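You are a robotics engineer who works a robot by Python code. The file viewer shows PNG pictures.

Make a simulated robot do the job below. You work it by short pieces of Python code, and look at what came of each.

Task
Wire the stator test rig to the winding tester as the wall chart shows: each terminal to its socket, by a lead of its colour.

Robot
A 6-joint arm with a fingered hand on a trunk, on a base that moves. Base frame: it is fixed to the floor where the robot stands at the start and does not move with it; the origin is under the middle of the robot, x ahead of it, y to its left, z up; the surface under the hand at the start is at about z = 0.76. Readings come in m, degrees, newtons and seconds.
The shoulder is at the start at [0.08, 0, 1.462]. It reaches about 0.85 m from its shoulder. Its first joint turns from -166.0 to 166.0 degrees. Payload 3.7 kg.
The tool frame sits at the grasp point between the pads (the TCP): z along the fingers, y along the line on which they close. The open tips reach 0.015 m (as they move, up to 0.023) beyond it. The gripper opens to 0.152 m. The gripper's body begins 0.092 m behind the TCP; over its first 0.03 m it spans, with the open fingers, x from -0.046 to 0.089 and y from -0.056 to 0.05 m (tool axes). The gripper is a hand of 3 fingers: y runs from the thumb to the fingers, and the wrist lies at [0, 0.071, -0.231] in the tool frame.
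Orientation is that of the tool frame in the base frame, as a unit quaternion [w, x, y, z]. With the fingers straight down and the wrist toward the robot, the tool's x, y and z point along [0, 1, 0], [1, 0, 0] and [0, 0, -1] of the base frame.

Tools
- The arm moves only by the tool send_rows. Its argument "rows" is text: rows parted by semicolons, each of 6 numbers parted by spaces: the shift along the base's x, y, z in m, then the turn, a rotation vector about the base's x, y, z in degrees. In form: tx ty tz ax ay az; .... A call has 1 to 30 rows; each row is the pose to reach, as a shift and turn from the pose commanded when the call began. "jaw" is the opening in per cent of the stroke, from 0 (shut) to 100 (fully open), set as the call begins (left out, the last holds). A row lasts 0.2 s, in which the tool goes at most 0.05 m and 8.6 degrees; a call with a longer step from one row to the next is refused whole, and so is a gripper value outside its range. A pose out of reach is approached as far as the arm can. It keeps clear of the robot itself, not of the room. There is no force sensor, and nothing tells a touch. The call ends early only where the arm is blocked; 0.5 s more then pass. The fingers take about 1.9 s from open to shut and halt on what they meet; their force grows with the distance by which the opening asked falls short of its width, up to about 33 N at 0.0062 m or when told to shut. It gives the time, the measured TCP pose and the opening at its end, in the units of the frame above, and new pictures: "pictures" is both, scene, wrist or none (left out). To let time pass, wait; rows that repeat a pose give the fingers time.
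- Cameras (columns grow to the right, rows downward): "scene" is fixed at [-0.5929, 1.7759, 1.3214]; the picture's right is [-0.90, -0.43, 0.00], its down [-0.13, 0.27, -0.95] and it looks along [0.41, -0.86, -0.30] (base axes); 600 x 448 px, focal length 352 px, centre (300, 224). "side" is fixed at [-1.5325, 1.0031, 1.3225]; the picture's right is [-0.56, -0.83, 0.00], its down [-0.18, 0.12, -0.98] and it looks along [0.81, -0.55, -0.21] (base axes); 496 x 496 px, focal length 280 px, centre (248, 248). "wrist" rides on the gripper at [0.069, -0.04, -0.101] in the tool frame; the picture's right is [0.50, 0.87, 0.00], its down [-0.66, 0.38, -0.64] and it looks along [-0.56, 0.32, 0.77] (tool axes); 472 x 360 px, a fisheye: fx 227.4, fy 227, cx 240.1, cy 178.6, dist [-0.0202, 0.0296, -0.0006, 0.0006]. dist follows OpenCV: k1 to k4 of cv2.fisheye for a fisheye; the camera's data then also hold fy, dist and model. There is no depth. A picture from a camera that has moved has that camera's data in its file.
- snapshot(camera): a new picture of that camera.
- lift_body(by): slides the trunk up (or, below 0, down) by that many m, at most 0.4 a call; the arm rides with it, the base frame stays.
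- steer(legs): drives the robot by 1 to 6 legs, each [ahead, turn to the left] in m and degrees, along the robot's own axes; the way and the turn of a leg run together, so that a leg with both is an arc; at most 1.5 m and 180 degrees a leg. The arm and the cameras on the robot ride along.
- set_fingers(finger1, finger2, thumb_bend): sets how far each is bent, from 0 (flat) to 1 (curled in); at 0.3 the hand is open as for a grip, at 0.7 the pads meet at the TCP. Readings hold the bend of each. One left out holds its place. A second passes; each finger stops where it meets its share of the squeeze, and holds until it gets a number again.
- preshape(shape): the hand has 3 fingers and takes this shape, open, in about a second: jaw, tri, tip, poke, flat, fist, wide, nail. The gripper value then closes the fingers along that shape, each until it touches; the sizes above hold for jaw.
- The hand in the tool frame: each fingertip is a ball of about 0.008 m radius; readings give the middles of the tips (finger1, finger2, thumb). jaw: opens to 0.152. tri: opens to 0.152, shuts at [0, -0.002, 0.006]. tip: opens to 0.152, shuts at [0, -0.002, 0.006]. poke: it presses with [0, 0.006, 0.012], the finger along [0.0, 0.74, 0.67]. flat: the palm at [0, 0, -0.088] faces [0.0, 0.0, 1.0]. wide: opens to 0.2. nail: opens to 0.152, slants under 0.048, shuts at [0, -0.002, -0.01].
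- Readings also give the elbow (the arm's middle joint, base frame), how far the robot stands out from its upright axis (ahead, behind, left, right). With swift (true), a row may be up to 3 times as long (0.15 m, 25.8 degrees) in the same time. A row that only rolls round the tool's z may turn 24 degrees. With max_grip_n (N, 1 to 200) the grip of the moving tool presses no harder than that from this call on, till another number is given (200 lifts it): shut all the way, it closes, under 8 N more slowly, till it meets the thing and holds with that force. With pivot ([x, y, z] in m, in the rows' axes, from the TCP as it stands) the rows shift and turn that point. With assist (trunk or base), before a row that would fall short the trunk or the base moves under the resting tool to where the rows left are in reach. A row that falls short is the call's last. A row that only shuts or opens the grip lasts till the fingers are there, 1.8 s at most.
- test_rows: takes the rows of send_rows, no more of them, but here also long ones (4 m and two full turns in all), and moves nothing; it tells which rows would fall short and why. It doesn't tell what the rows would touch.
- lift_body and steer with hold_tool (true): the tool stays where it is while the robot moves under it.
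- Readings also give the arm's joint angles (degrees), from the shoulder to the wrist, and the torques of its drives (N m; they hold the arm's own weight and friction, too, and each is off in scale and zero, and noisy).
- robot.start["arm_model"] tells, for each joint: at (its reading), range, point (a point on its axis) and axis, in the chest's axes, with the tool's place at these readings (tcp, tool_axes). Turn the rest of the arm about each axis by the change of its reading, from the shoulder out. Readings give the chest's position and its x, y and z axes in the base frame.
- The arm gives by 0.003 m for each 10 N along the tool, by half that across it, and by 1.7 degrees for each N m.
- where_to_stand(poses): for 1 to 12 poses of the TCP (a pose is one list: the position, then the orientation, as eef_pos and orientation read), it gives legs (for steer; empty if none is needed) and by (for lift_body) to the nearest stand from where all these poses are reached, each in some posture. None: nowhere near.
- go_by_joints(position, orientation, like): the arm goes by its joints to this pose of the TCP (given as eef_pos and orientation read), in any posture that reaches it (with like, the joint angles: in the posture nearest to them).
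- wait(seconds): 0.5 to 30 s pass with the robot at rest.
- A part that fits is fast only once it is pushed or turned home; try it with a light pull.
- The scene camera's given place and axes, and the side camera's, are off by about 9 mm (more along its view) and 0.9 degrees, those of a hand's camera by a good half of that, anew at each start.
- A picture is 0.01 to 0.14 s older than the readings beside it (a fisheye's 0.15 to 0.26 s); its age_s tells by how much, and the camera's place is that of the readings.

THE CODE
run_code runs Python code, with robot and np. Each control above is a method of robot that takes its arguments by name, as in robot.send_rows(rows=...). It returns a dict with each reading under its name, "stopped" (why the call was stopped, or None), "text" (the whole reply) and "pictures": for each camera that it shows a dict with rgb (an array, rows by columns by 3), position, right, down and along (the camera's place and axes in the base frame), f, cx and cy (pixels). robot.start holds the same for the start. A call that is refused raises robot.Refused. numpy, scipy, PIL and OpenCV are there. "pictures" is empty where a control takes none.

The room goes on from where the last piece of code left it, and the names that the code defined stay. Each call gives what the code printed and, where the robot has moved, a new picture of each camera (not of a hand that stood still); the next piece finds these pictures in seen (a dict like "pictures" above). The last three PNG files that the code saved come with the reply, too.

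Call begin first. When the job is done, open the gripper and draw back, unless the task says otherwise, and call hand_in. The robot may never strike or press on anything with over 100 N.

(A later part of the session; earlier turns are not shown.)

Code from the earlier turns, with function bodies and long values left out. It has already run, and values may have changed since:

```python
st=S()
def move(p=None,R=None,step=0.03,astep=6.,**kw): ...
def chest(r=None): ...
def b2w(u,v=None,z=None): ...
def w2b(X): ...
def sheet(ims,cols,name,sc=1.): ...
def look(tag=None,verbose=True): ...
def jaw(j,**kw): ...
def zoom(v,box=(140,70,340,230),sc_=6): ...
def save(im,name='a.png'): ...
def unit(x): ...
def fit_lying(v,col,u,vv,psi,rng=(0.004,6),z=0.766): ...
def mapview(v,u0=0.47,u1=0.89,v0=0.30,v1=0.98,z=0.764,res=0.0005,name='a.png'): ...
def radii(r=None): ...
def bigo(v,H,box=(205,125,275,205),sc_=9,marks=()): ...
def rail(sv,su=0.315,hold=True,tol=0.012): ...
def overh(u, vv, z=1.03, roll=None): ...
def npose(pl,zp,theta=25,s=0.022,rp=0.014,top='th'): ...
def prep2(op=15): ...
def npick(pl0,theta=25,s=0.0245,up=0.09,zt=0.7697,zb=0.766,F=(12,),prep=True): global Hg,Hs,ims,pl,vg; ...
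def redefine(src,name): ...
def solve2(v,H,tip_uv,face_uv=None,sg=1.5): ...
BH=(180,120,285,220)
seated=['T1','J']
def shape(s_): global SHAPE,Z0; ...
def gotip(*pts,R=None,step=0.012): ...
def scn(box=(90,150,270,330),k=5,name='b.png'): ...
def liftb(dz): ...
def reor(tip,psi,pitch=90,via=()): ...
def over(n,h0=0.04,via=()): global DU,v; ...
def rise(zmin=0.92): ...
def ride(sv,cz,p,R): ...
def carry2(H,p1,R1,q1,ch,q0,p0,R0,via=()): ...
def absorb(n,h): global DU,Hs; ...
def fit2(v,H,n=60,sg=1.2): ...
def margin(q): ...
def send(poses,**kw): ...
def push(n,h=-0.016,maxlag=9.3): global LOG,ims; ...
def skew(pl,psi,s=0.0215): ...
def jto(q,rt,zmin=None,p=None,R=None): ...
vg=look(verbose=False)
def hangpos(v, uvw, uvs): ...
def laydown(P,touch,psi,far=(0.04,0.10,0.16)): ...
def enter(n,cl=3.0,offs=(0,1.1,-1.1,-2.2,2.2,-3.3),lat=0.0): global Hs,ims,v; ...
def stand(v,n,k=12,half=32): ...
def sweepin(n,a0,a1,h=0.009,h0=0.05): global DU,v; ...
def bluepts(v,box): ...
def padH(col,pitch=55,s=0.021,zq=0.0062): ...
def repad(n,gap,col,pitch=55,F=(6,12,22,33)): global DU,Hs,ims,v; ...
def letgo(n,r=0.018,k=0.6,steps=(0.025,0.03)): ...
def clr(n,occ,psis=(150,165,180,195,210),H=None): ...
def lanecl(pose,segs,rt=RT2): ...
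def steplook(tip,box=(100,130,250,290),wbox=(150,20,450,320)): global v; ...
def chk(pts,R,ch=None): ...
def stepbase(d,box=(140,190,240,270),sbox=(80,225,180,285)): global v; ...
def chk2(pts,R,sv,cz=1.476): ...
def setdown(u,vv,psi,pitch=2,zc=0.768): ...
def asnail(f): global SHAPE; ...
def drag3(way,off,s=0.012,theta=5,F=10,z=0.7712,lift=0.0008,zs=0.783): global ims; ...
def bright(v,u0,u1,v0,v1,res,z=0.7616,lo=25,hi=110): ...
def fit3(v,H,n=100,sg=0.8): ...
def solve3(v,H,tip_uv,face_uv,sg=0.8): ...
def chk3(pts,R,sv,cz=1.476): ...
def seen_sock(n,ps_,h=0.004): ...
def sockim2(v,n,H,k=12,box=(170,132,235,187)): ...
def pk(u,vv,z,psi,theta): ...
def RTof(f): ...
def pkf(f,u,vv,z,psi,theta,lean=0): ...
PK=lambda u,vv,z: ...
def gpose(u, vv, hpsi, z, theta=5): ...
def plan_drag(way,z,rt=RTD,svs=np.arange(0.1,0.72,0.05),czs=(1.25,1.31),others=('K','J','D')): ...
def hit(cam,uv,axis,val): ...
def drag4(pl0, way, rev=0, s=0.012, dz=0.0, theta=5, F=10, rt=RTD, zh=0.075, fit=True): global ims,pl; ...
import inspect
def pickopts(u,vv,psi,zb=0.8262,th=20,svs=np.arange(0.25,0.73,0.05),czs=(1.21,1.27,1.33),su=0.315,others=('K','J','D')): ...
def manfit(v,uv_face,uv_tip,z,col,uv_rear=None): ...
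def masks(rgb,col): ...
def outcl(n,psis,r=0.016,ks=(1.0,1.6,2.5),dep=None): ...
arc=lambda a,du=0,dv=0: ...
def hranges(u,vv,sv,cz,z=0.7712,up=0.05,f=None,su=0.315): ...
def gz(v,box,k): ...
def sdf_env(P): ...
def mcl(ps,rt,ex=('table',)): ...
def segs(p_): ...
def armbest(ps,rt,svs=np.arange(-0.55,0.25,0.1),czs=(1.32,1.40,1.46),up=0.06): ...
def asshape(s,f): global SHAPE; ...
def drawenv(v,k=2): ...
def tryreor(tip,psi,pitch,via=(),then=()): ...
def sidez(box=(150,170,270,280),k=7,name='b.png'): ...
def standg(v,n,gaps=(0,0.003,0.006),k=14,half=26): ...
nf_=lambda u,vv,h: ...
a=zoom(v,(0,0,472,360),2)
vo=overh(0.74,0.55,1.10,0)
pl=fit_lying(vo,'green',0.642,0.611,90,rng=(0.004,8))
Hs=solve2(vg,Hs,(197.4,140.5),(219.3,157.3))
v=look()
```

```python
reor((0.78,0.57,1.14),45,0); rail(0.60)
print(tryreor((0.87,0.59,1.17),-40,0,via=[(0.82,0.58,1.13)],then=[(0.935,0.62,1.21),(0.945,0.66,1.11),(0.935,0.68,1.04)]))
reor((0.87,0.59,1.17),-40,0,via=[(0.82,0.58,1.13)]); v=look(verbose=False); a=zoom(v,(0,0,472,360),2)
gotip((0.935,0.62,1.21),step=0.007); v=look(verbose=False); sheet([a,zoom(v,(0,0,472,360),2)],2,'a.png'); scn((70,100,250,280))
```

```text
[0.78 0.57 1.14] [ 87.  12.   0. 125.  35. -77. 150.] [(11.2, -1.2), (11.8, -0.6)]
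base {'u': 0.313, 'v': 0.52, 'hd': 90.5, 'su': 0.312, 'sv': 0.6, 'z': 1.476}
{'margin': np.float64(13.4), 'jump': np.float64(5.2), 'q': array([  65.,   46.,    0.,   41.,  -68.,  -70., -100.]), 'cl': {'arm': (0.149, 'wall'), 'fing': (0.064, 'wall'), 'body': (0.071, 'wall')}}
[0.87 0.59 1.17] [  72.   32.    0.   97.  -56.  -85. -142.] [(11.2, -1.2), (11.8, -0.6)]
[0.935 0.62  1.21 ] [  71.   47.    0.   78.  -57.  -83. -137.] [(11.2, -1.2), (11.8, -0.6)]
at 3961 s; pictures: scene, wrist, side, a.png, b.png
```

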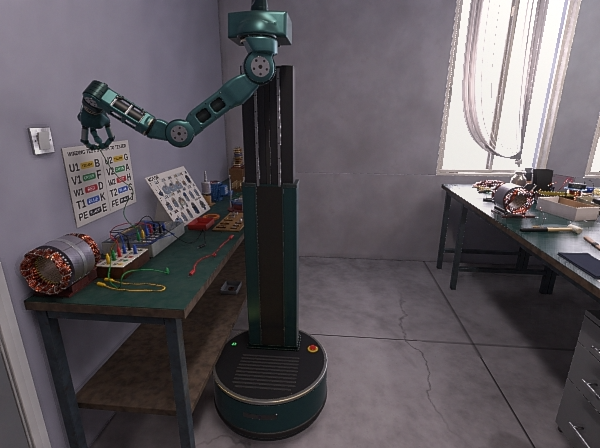

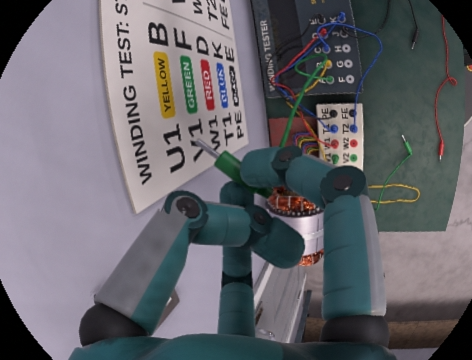

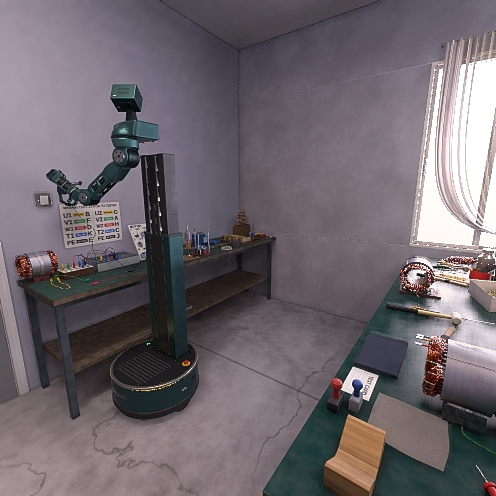

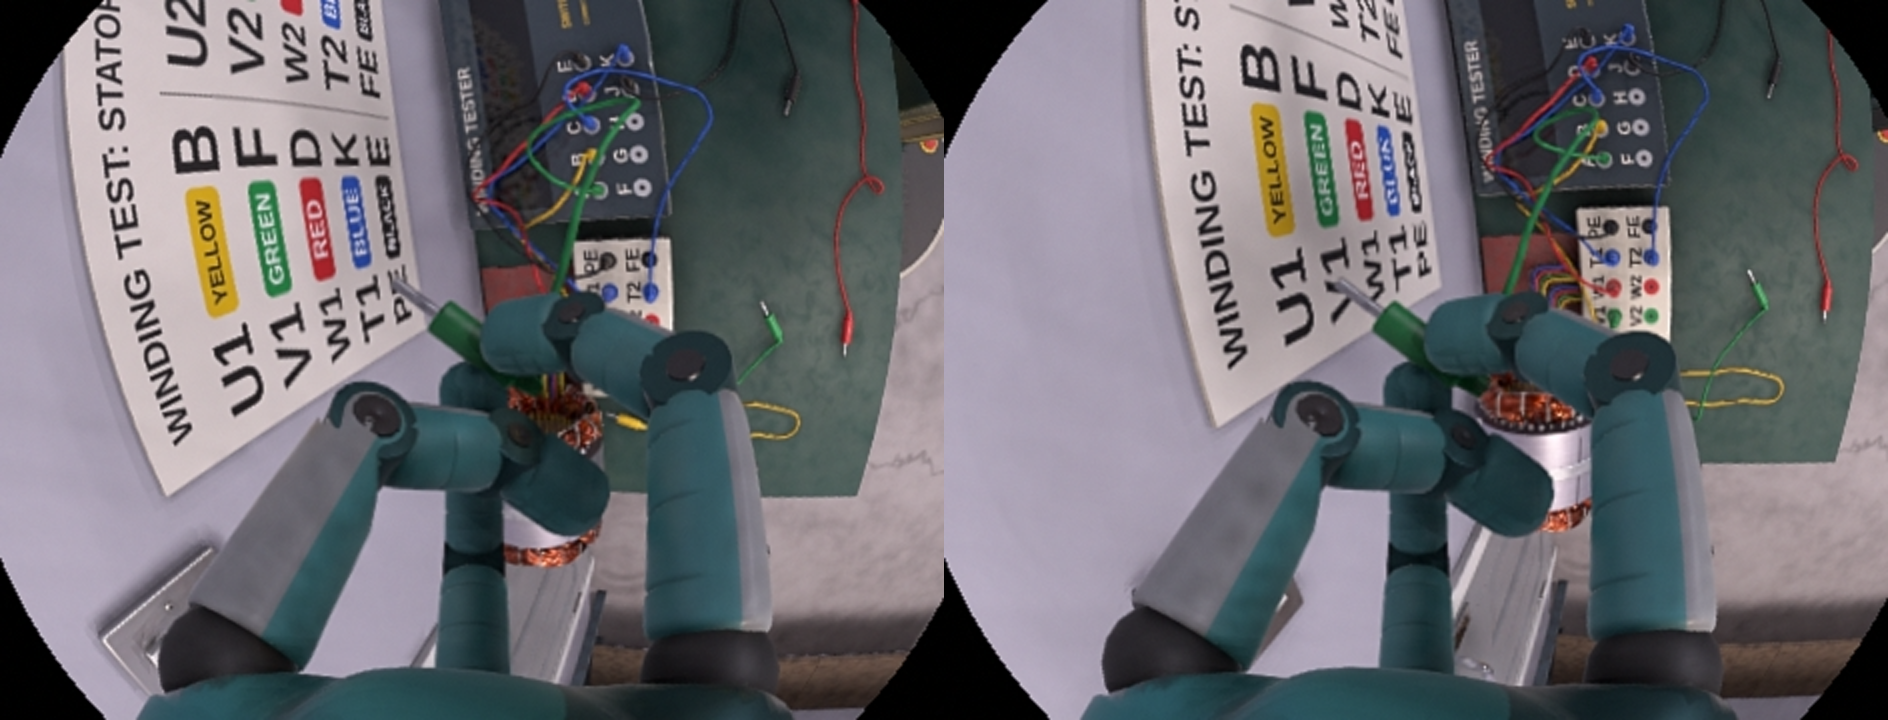

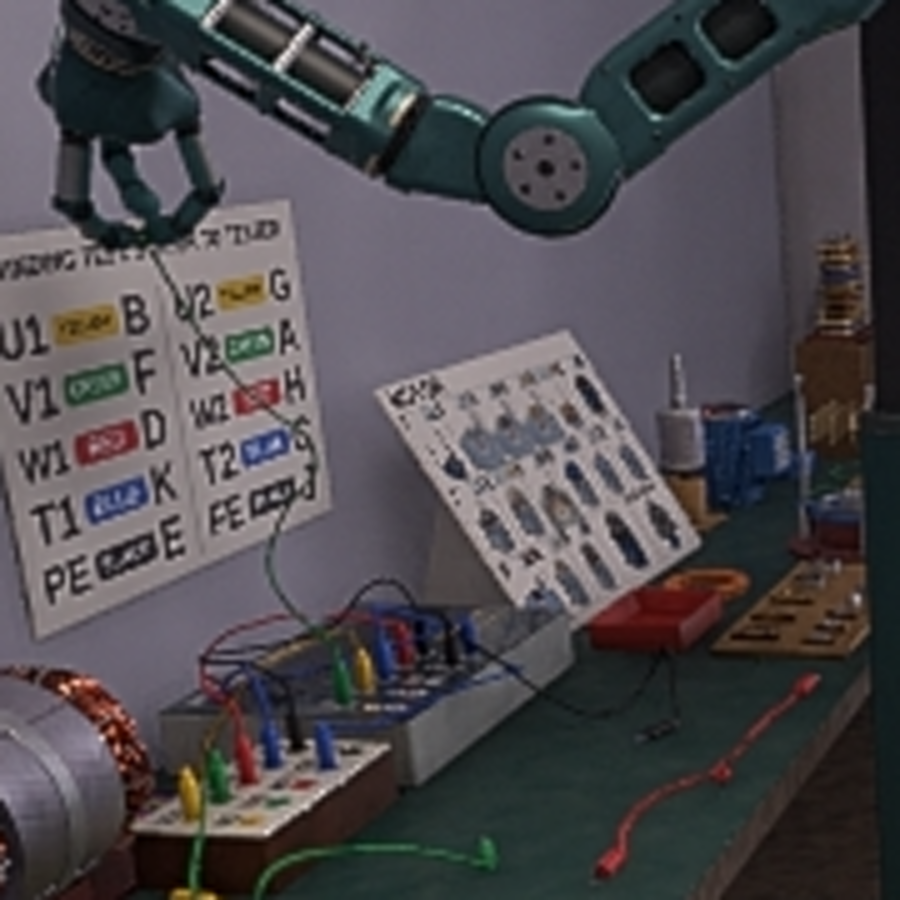

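```python
gotip((0.955,0.65,1.12),(0.955,0.68,1.04),step=0.007); v=look(verbose=False); a=zoom(v,(180,0,420,240),3.5)
print(tryreor((0.93,0.73,0.97),185,90)); liftb(-0.06); v=look(verbose=False); b=zoom(v,(180,0,420,240),3.5); sheet([a,b],2,'a.png'); scn((70,140,250,320))
```

```text
[0.955 0.68  1.04 ] [ 66.  56.   0.  21. -72. -65. -89.] [(11.2, -1.2), (11.8, -0.6)]
{'margin': np.float64(26.4), 'jump': np.float64(8.2), 'q': array([ 78.,  28.,   0.,  67.,   1., -72.,   3.]), 'cl': {'arm': (0.137, 'wall'), 'fing': (0.043, 'wall'), 'body': (0.061, 'wall')}}
chest 1.416 [0.955 0.68  0.981] [(11.2, -1.2), (11.8, -0.6)]
at 3970 s; pictures: scene, wrist, side, a.png, b.png
```

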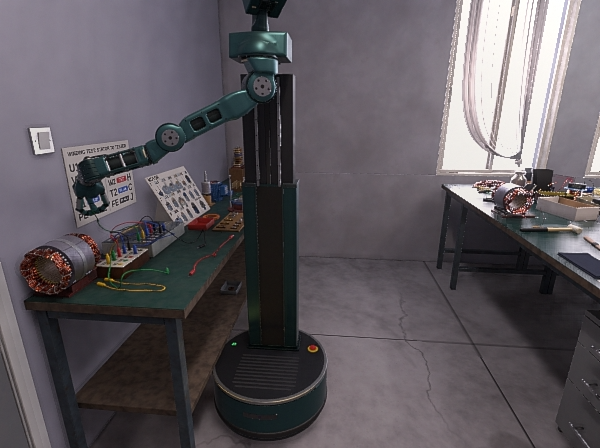

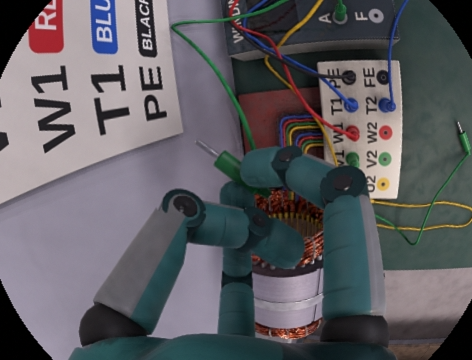

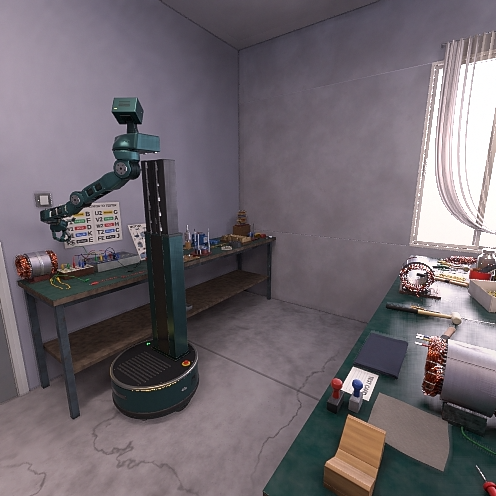

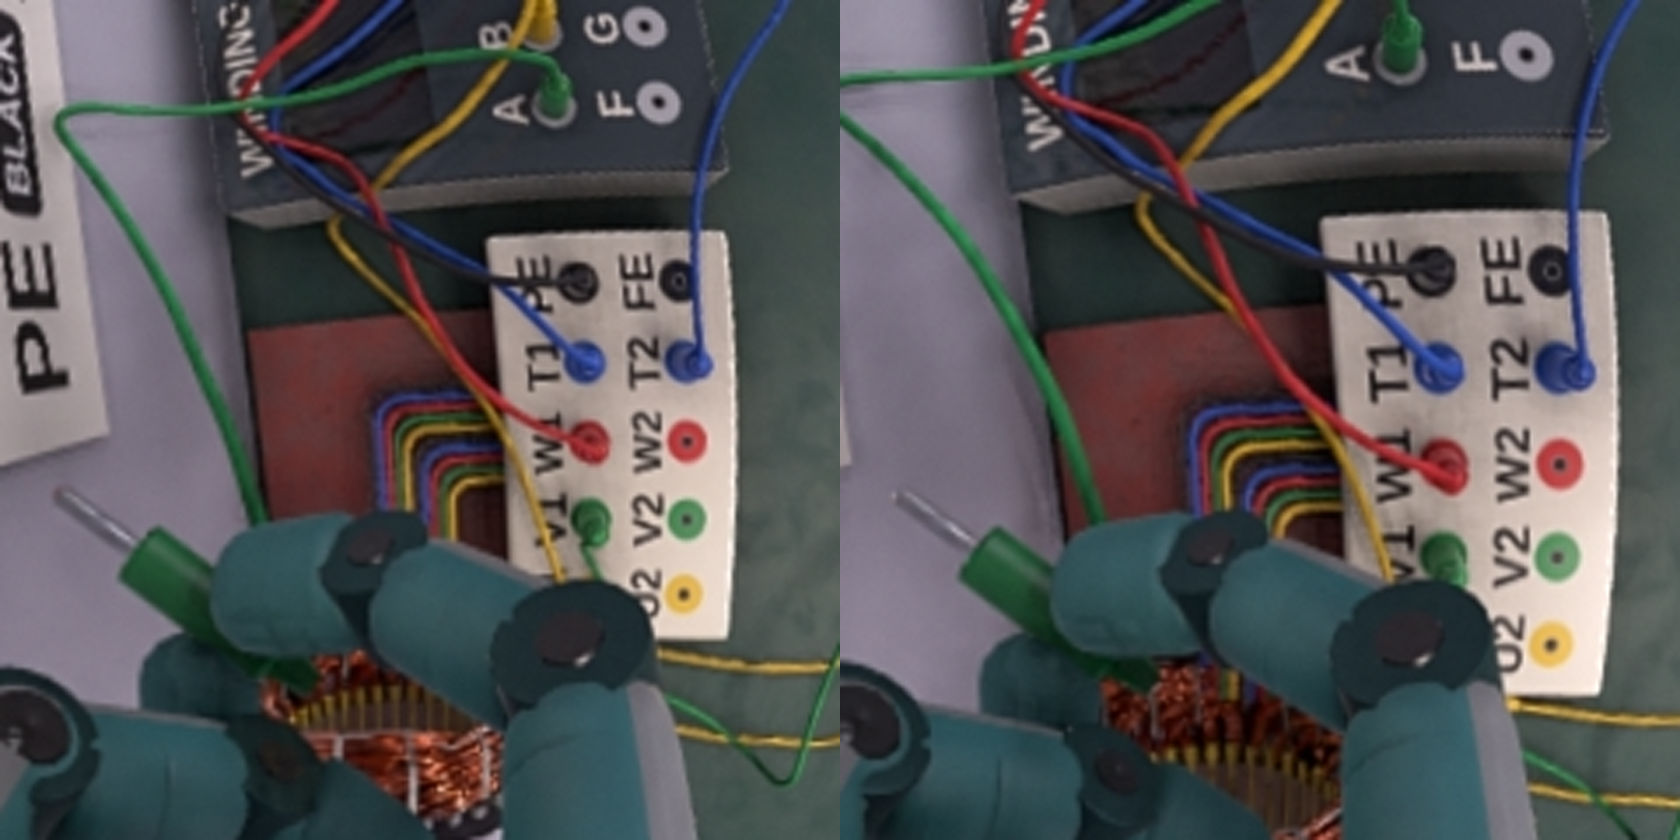

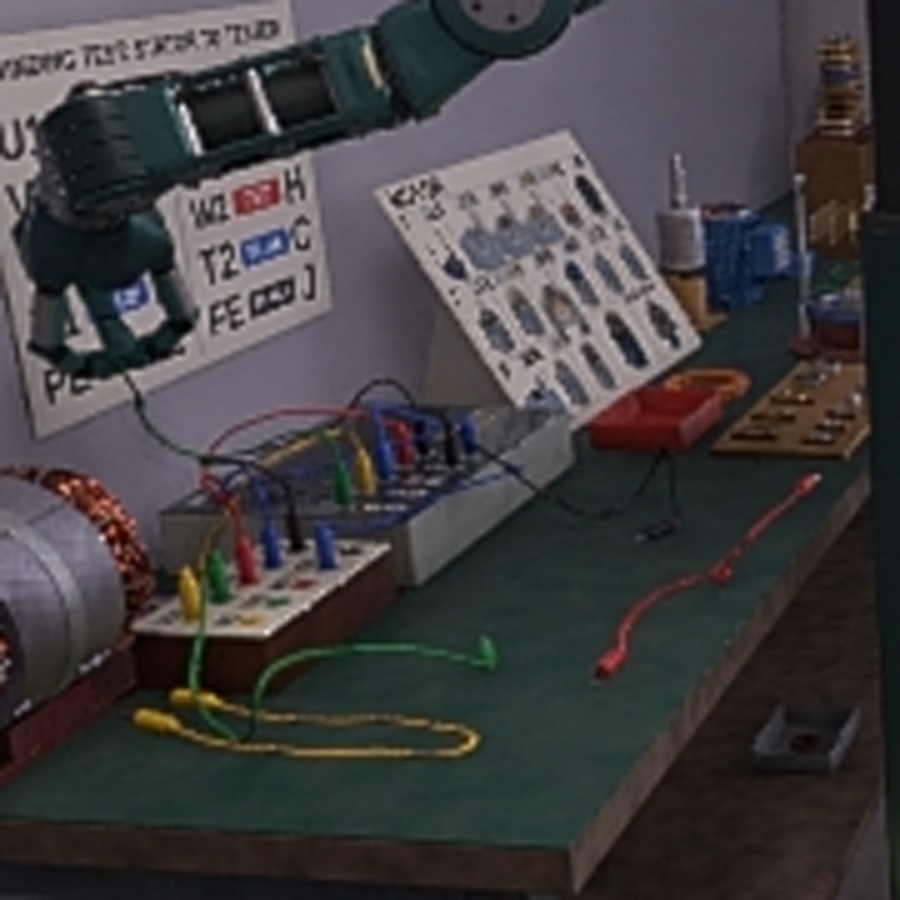

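```python
print(tryreor((0.89,0.72,0.945),185,90)); reor((0.89,0.72,0.945),185); v=look()
H2=fit2(v,Hs); H3=fit3(v,Hs)
sheet([bigo(v,H2,BH,6),bigo(v,H3,BH,6)],2,'a.png'); scn((70,140,250,320)); clr('V2',seated,(180,190))
```

```text
{'margin': np.float64(27.3), 'jump': np.float64(10.5), 'q': array([ 78.,  20.,   0.,  86.,   1., -84.,   3.]), 'cl': {'arm': (0.138, 'wall'), 'fing': (0.053, 'wall'), 'body': (0.063, 'wall')}}
[0.89  0.72  0.945] [ 78.  20.   0.  86.   1. -84.   3.] [(11.2, -1.2), (11.8, -0.6)]
loc n=2 med px 0.04 true-cmd mm [-0.8  0.8 -0.5] deg [-0.04 -0.07  0.06] true-read [ 1.   0.6 -0.3]
held [-13.3  -0.   27.1  61.   -2.7] 16 [(11.2, -1.2), (11.8, -0.6)]
prior [ 0.  -3.7] held [-13.5  -0.   27.4  60.1  -3.9] 16
V2 180 {} {'rig': 15}
V2 190 {'T2': np.float64(9.0)} {'rig': 14}
at 3977 s; pictures: scene, wrist, side, a.png, b.png
```

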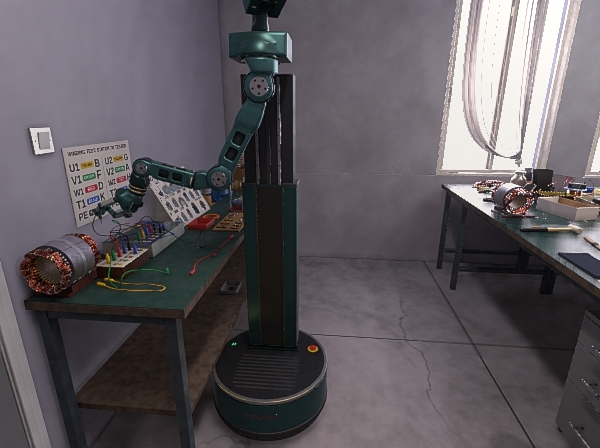

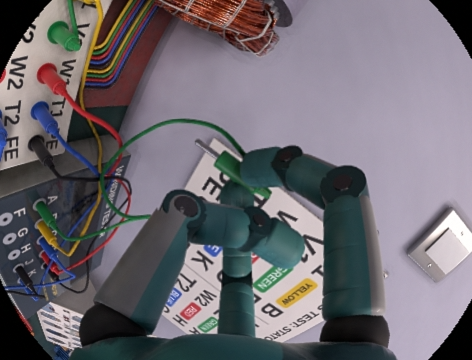

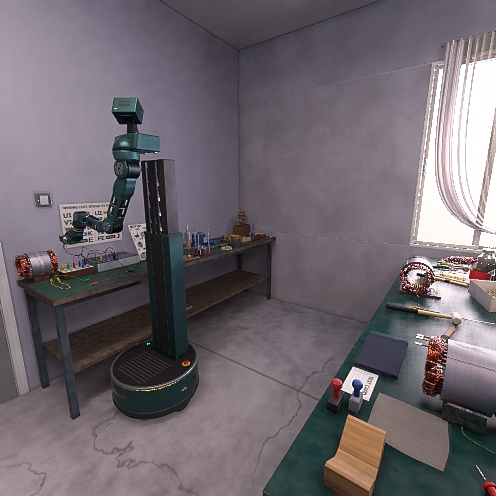

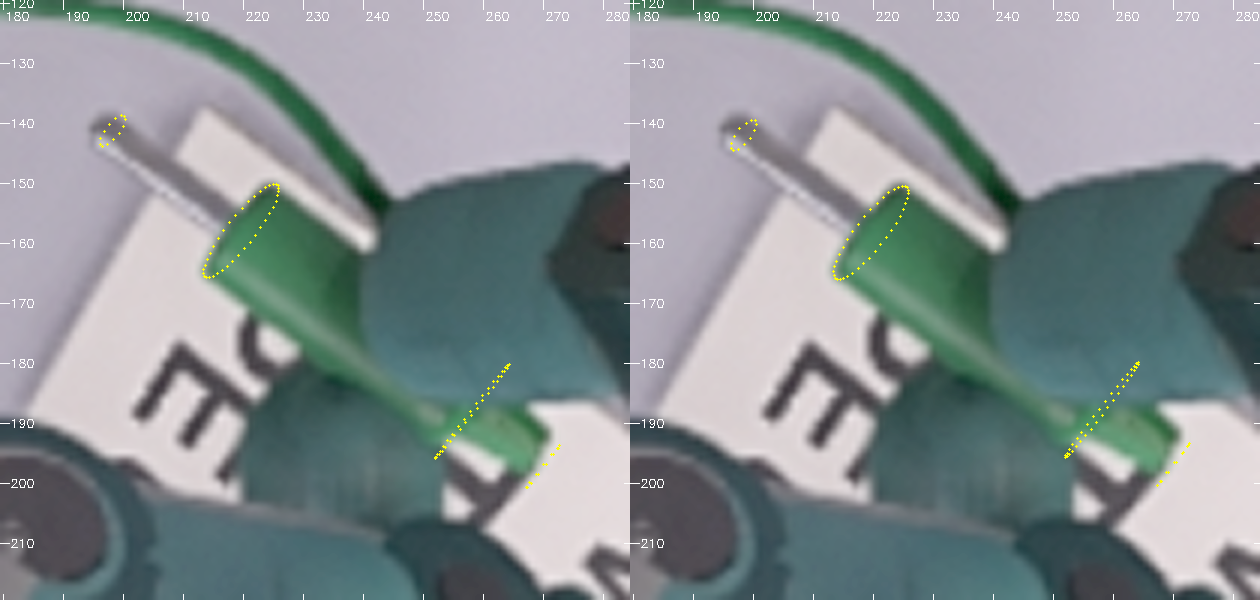

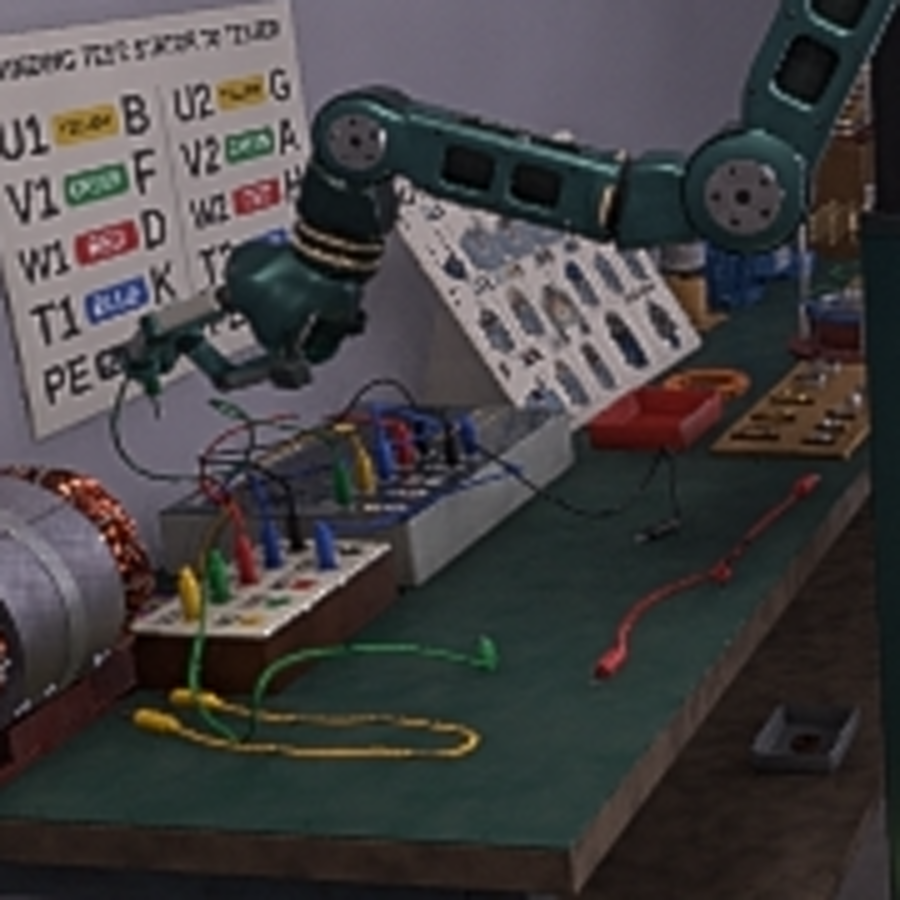

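```python
Hs=solve2(v,H2,(196.6,141.0),(219.3,157.9))
gotip((0.83,0.735,0.935),(0.795,0.74,0.91),step=0.008)
PSI=180; over('V2',0.05); scn((70,150,250,330),name='c.png'); save(zoom(v,(60,0,400,280),3),'b.png')
```

```text
held [-13.4   0.1  26.9  63.4  -2.2]
[0.795 0.74  0.91 ] [ 72.   5.   0. 100.  -1. -83.  10.] [(11.2, -1.2), (11.8, -0.6)]
11 {'margin': np.float64(33.4), 'jump': np.float64(6.9), 'q': array([ 69.,   8.,   0.,  72.,  -6., -57.,  19.]), 'cl': {'arm': (0.192, 'table'), 'fing': (0.021, 'rig'), 'body': (0.07, 'table')}}
loc n=7 med px 0.10 true-cmd mm [-0.   0.5 -1. ] deg [-0.12 -0.05  0.2 ] true-read [-0.4 -0.5 -0. ]
[(11.2, -1.2), (11.8, -0.6), (-28.9, -41.6)]
loc n=5 med px 0.07 true-cmd mm [-1.  -0.1 -0.1] deg [-0.13 -0.06  0.16] true-read [-0.  -0.7 -0.1]
at 3984 s; pictures: scene, wrist, side, a.png, c.png, b.png
```

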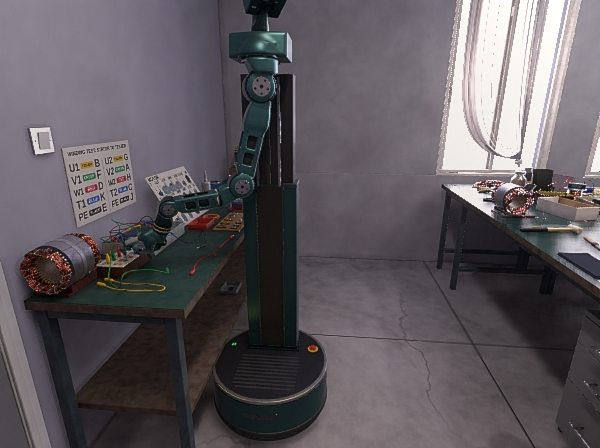

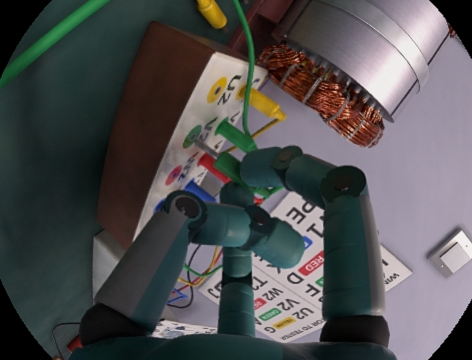

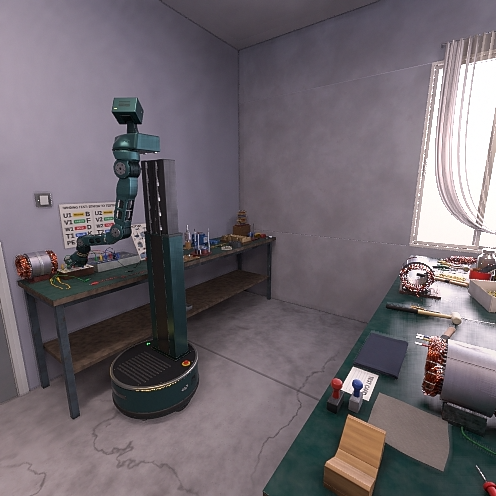

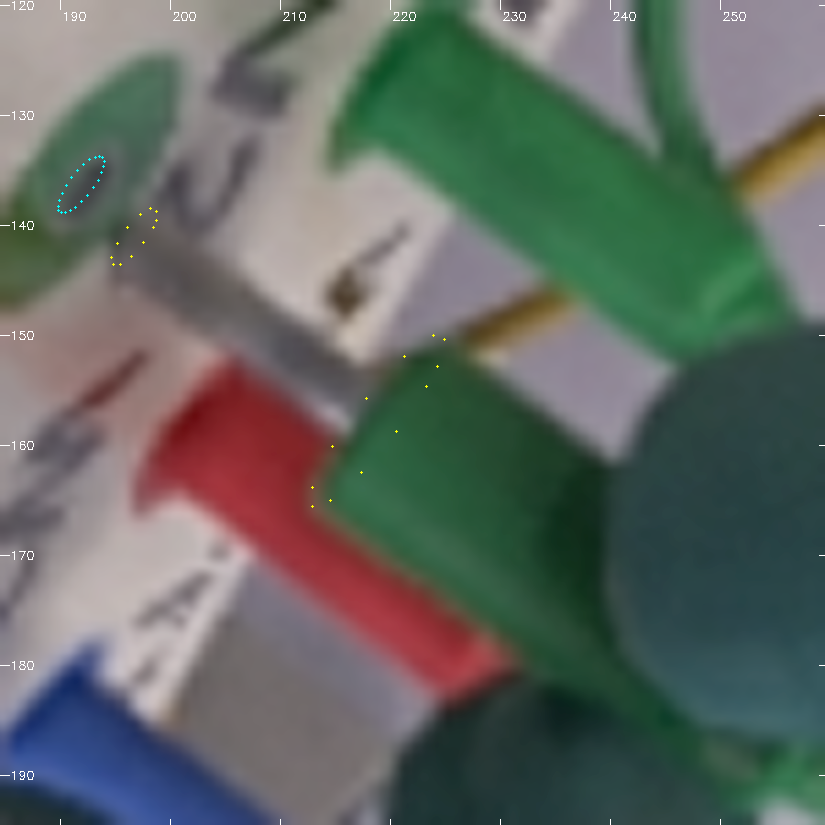

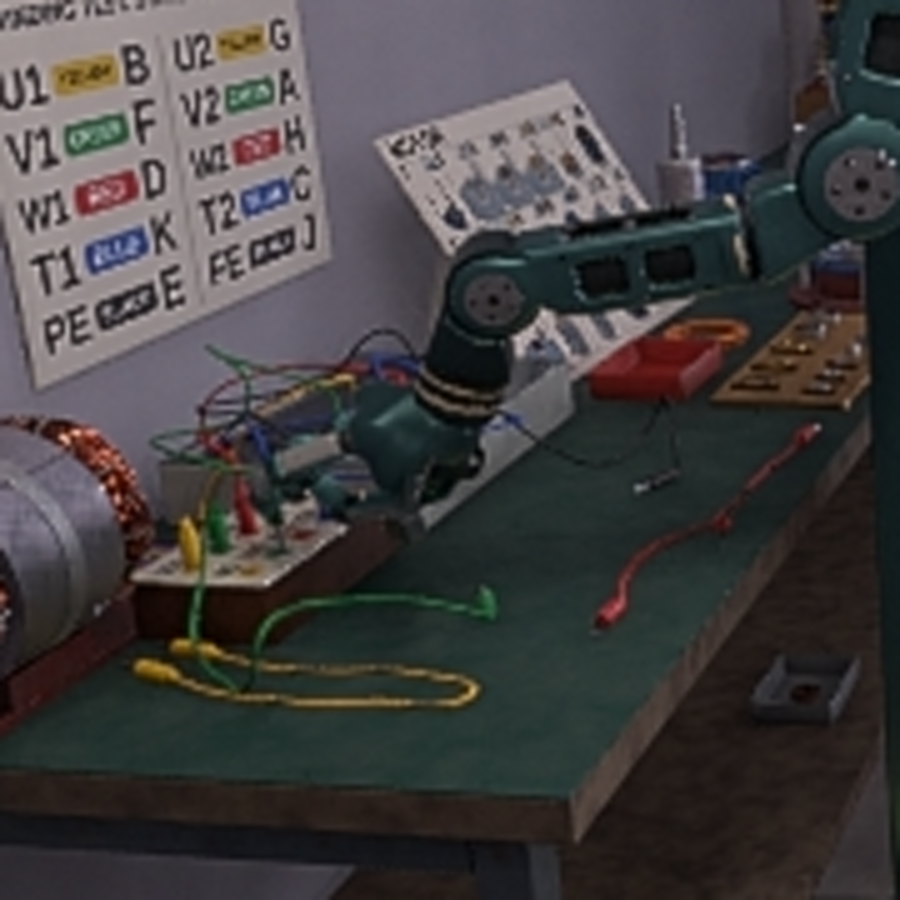

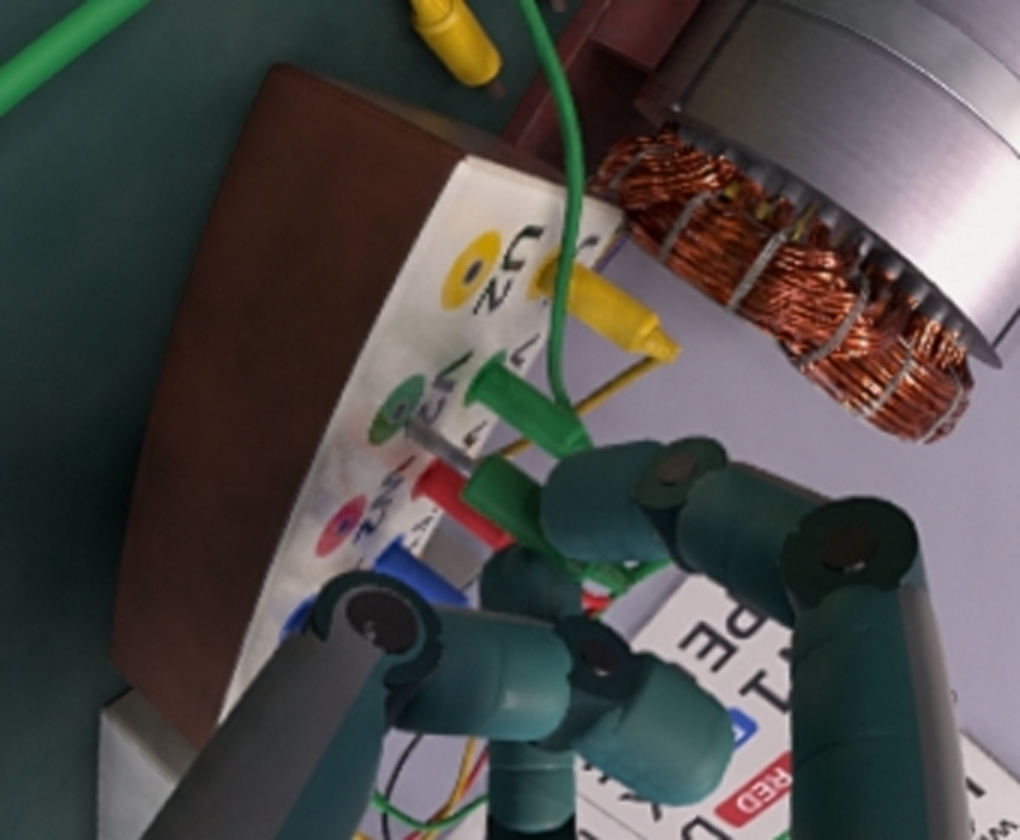

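```python
Hs=solve2(v,Hs,(196.5,142.0),(219.3,158.2))
ok=enter('V2',cl=3,offs=(1.1,2.2,0,-1.1,3.3,-2.2)); print(ok,radii()[:2])
```

```text
held [-13.6   0.1  26.4  64.1  -2.7]
off 1.1 [2.3 0.1 3.4] 3 5.57
off 2.2 [ 1.4 -0.6  0.4] 3 8.49
DU [ 0.00192514 -0.00106482]
absorbed [-13.8  -0.1  25.8  66.7  -0.9]
-0.008 [-1.3 -0.5  1.7] 2 [6.04, -0.83, 3.65] [(11.2, -1.2), (11.8, -0.6), (-28.9, -41.6)]
-0.012 [ 0.5 -0.7  0.7] 0 [6.8, -0.88, 4.21] [(11.2, -1.2), (11.8, -0.6), (-28.9, -41.6)]
[-13.8  -0.1  25.8  66.7  -0.9] {'rig': 12}
True [(11.2, -1.2), (11.8, -0.6)]
at 3995 s; pictures: scene, wrist, side, a.png
```

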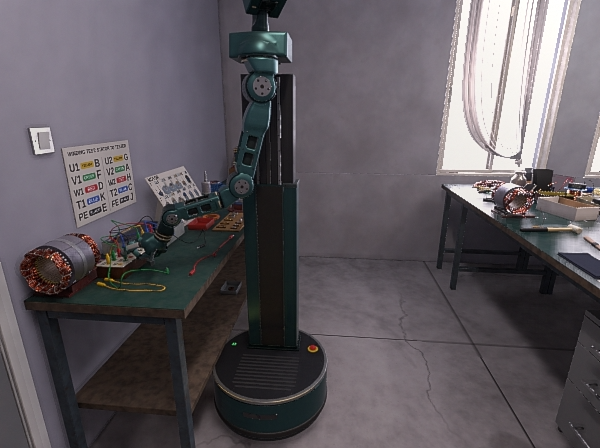

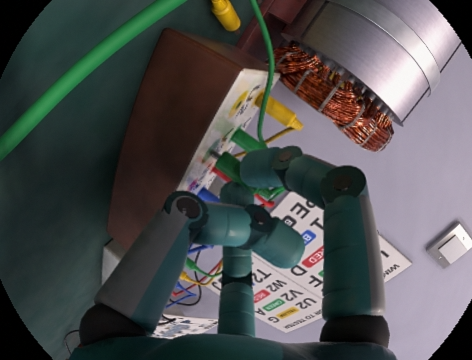

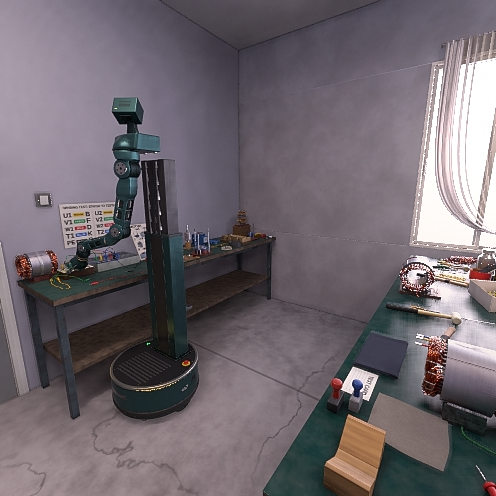

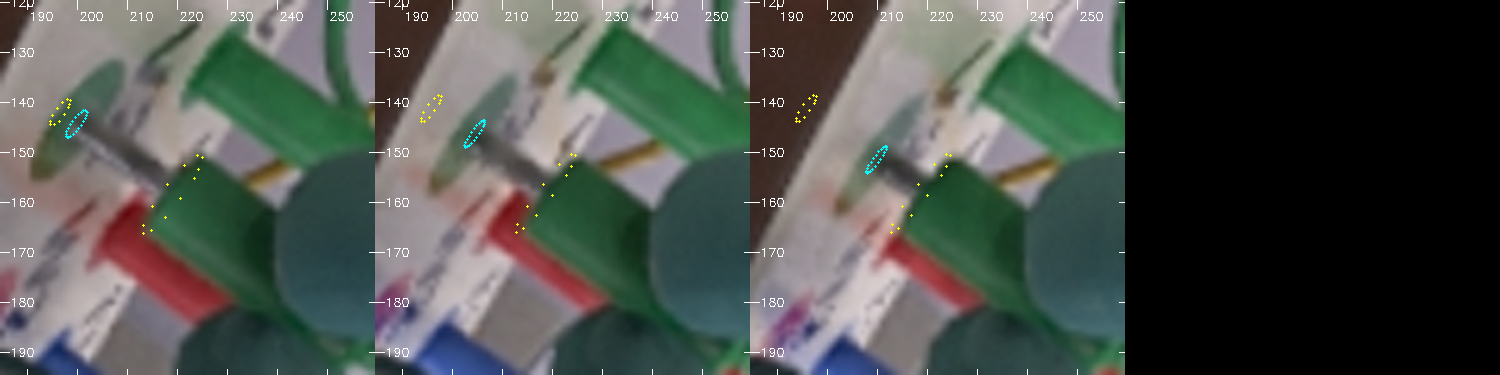

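```python
redefine(inspect.getsource(push).replace("if g>2.6 and d<-17","if g>2.3 and d<-16.5").replace("d<-25","d<-23"),'push')
push('V2',h=-0.015); v=look(); save(standg(v,'V2'),'b.png')
```

```text
-0.0150 lag [ 0.5 -0.1  3.3] depth -11.7 nf 0 tq 5.3 [(11.2, -1.2), (11.8, -0.6)]
-0.0170 lag [-1.3 -0.3  3. ] depth -14.0 nf 0 tq 5.0 [(11.2, -1.2), (11.8, -0.6)]
-0.0190 lag [0.1 0.1 4.9] depth -14.1 nf 0 tq 3.8 [(11.2, -1.2), (11.8, -0.6)]
-0.0210 lag [0.3 0.2 6.4] depth -14.6 nf 0 tq 3.4 [(11.2, -1.2), (11.8, -0.6)]
-0.0230 lag [0.8 0.8 6.1] depth -16.9 nf 0 tq 3.1 [(11.9, -2.0), (11.8, -0.6)]
-0.0250 lag [-0.6  0.2  4.6] depth -20.4 nf 0 tq 4.3 [(11.6, -1.1), (11.8, -0.6)]
-0.0265 lag [-0.6  0.4  5.9] depth -20.6 nf 0 tq 4.0 [(11.4, -0.9), (11.8, -0.6)]
click, bottomed
loc n=0  true-cmd mm [-0.6  0.4  5.9] deg [ 0.46 -0.84  0.53] true-read [0. 0. 0.]
at 4002 s; pictures: scene, wrist, side, a.png, b.png
```

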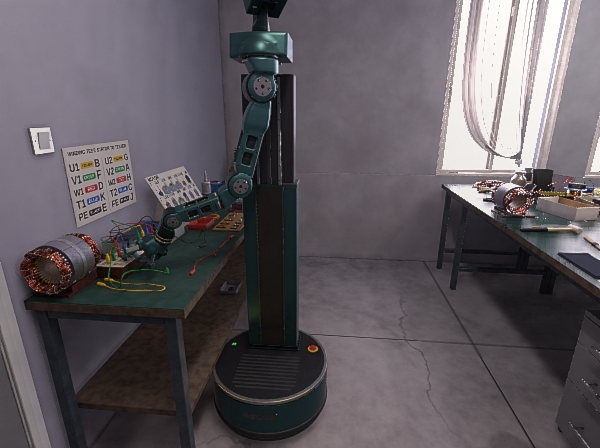

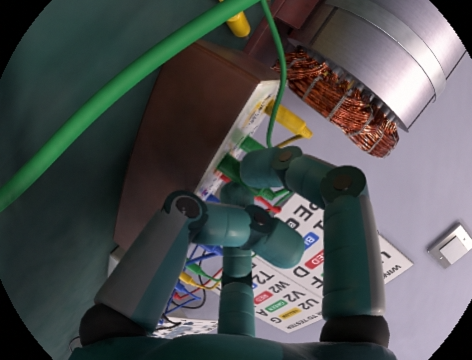

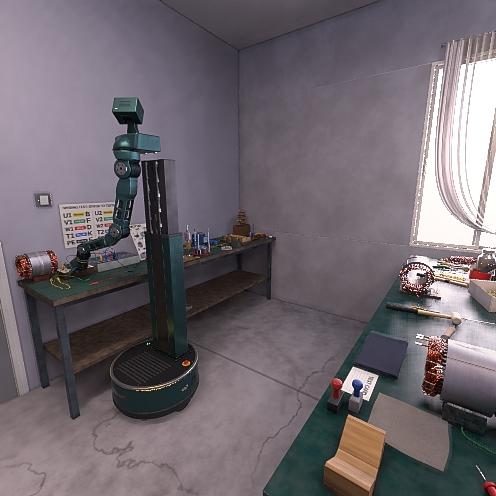

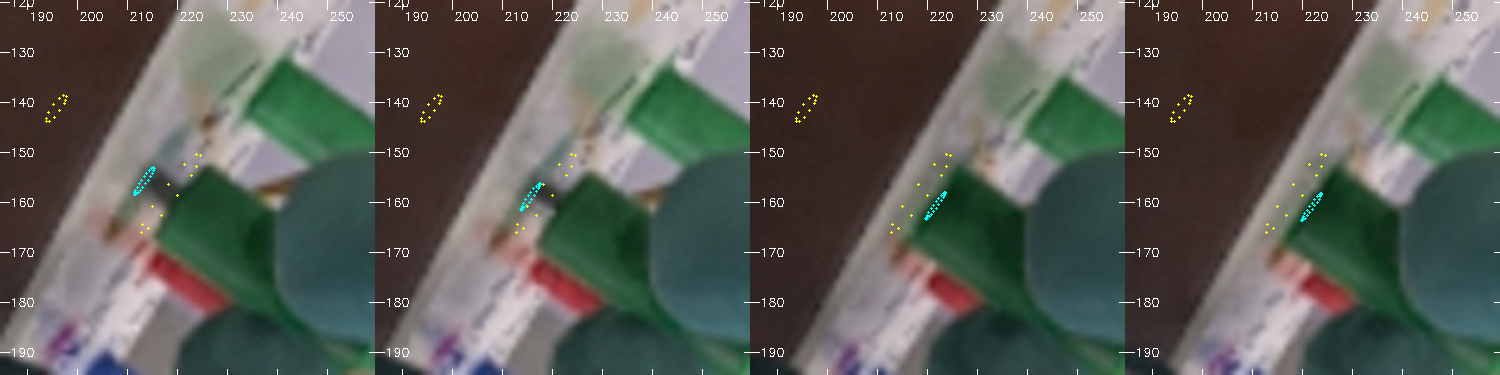

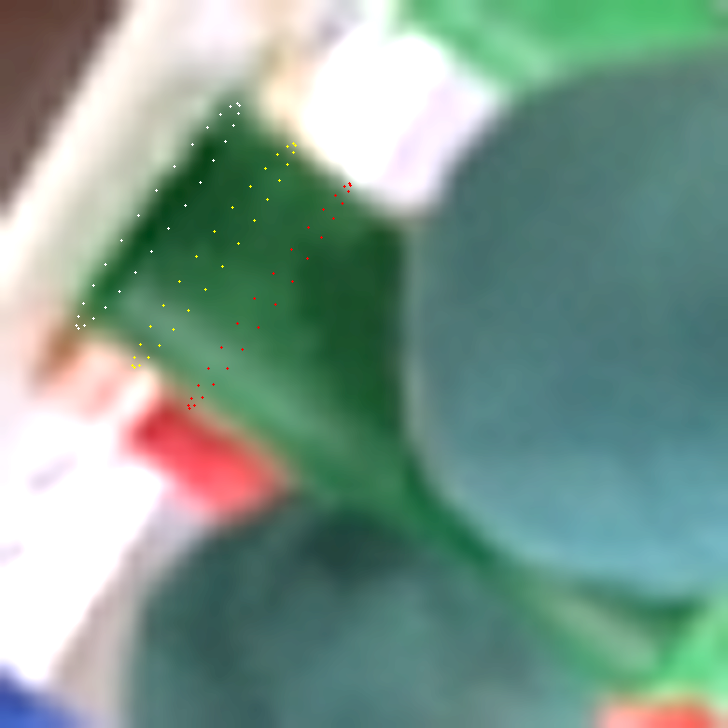

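```python
import inspect
letgo('V2',r=0.018,k=0.8,steps=(0.025,0.03)); v=look(); save(standg(v,'V2'),'a.png'); print(w2b(st.p))
```

```text
loc n=0  true-cmd mm [ 1.1 -0.2  1.8] deg [ 0.51 -0.09  0.48] true-read [0. 0. 0.]
[0.73484615 0.73736972 0.84426874]
at 4010 s; pictures: scene, wrist, side, b.png, a.png
```

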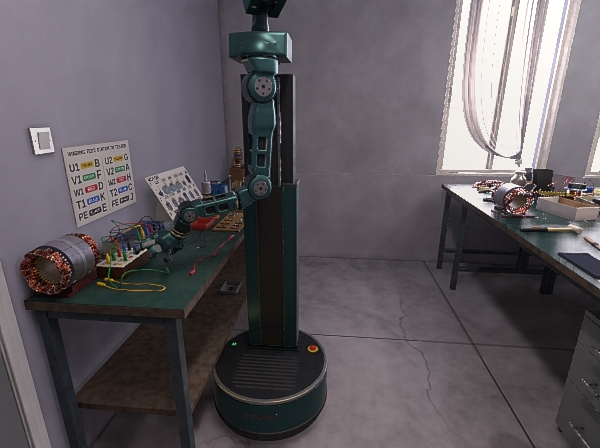

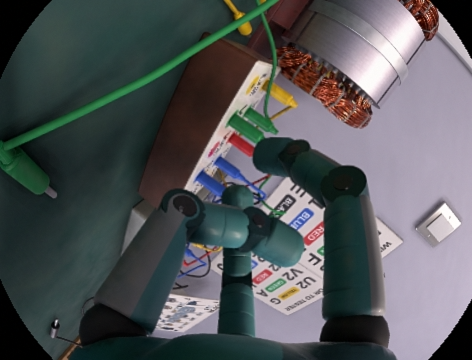

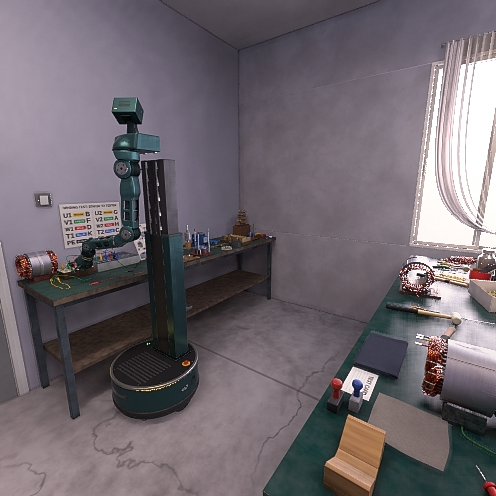

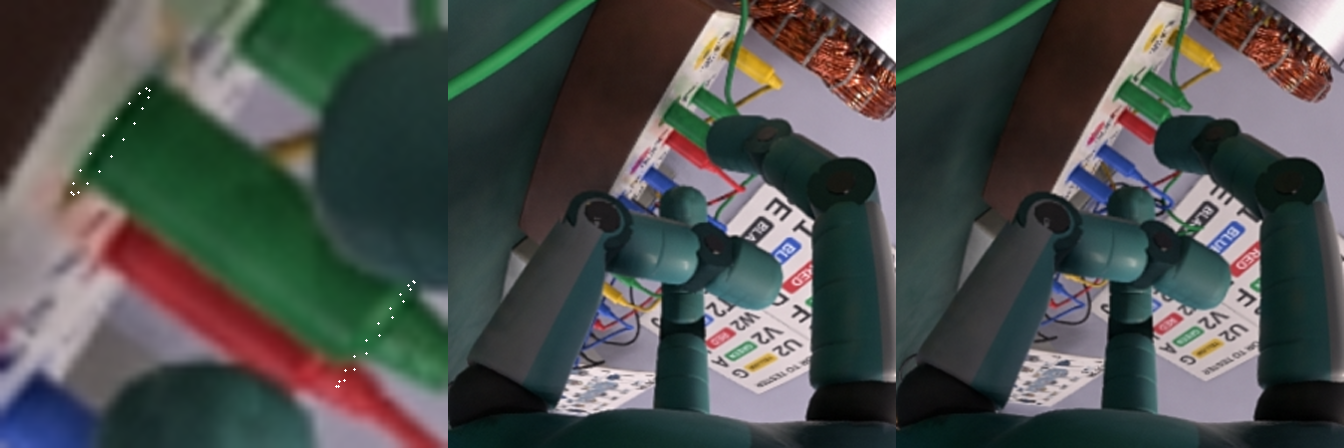

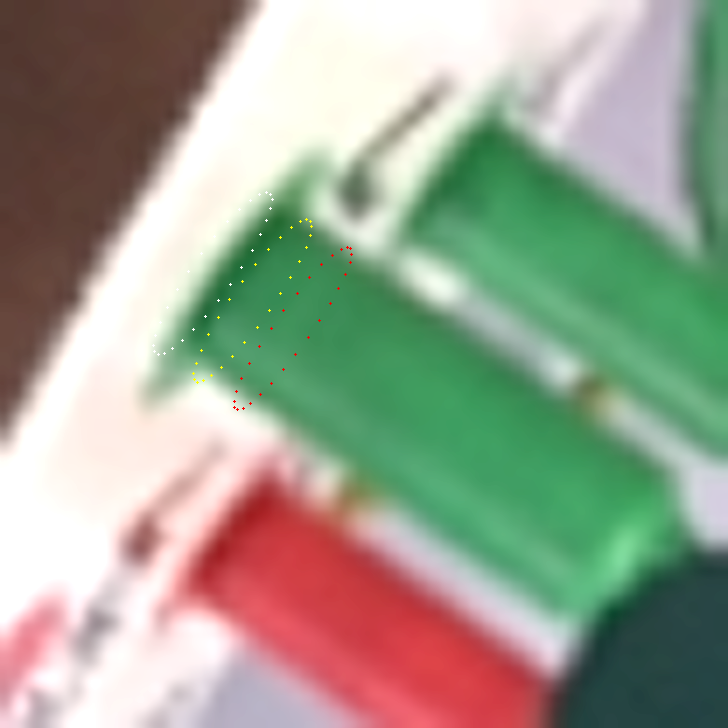

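```python
print(w2b(v['cam']['position']) if isinstance(v['cam'],dict) and 'position' in v['cam'] else v['cam'])
d=unit(-st.R[:,2]*[1,1,0.8]); move(st.p+d*0.015+[0,0,0.02],step=0.008); rise(0.96); v=look(); print(w2b(st.p), chest()[0])
```

```text
[0.62529785 0.80716161 0.85064909]
loc n=12 med px 0.03 true-cmd mm [0.  0.5 0.2] deg [ 0.28 -0.12  0.53] true-read [-0.2 -0.   1.1]
[0.7206776  0.7367466  0.98215383] [0.1144 0.5964 1.4156]
at 4014 s; pictures: scene, wrist, side
```

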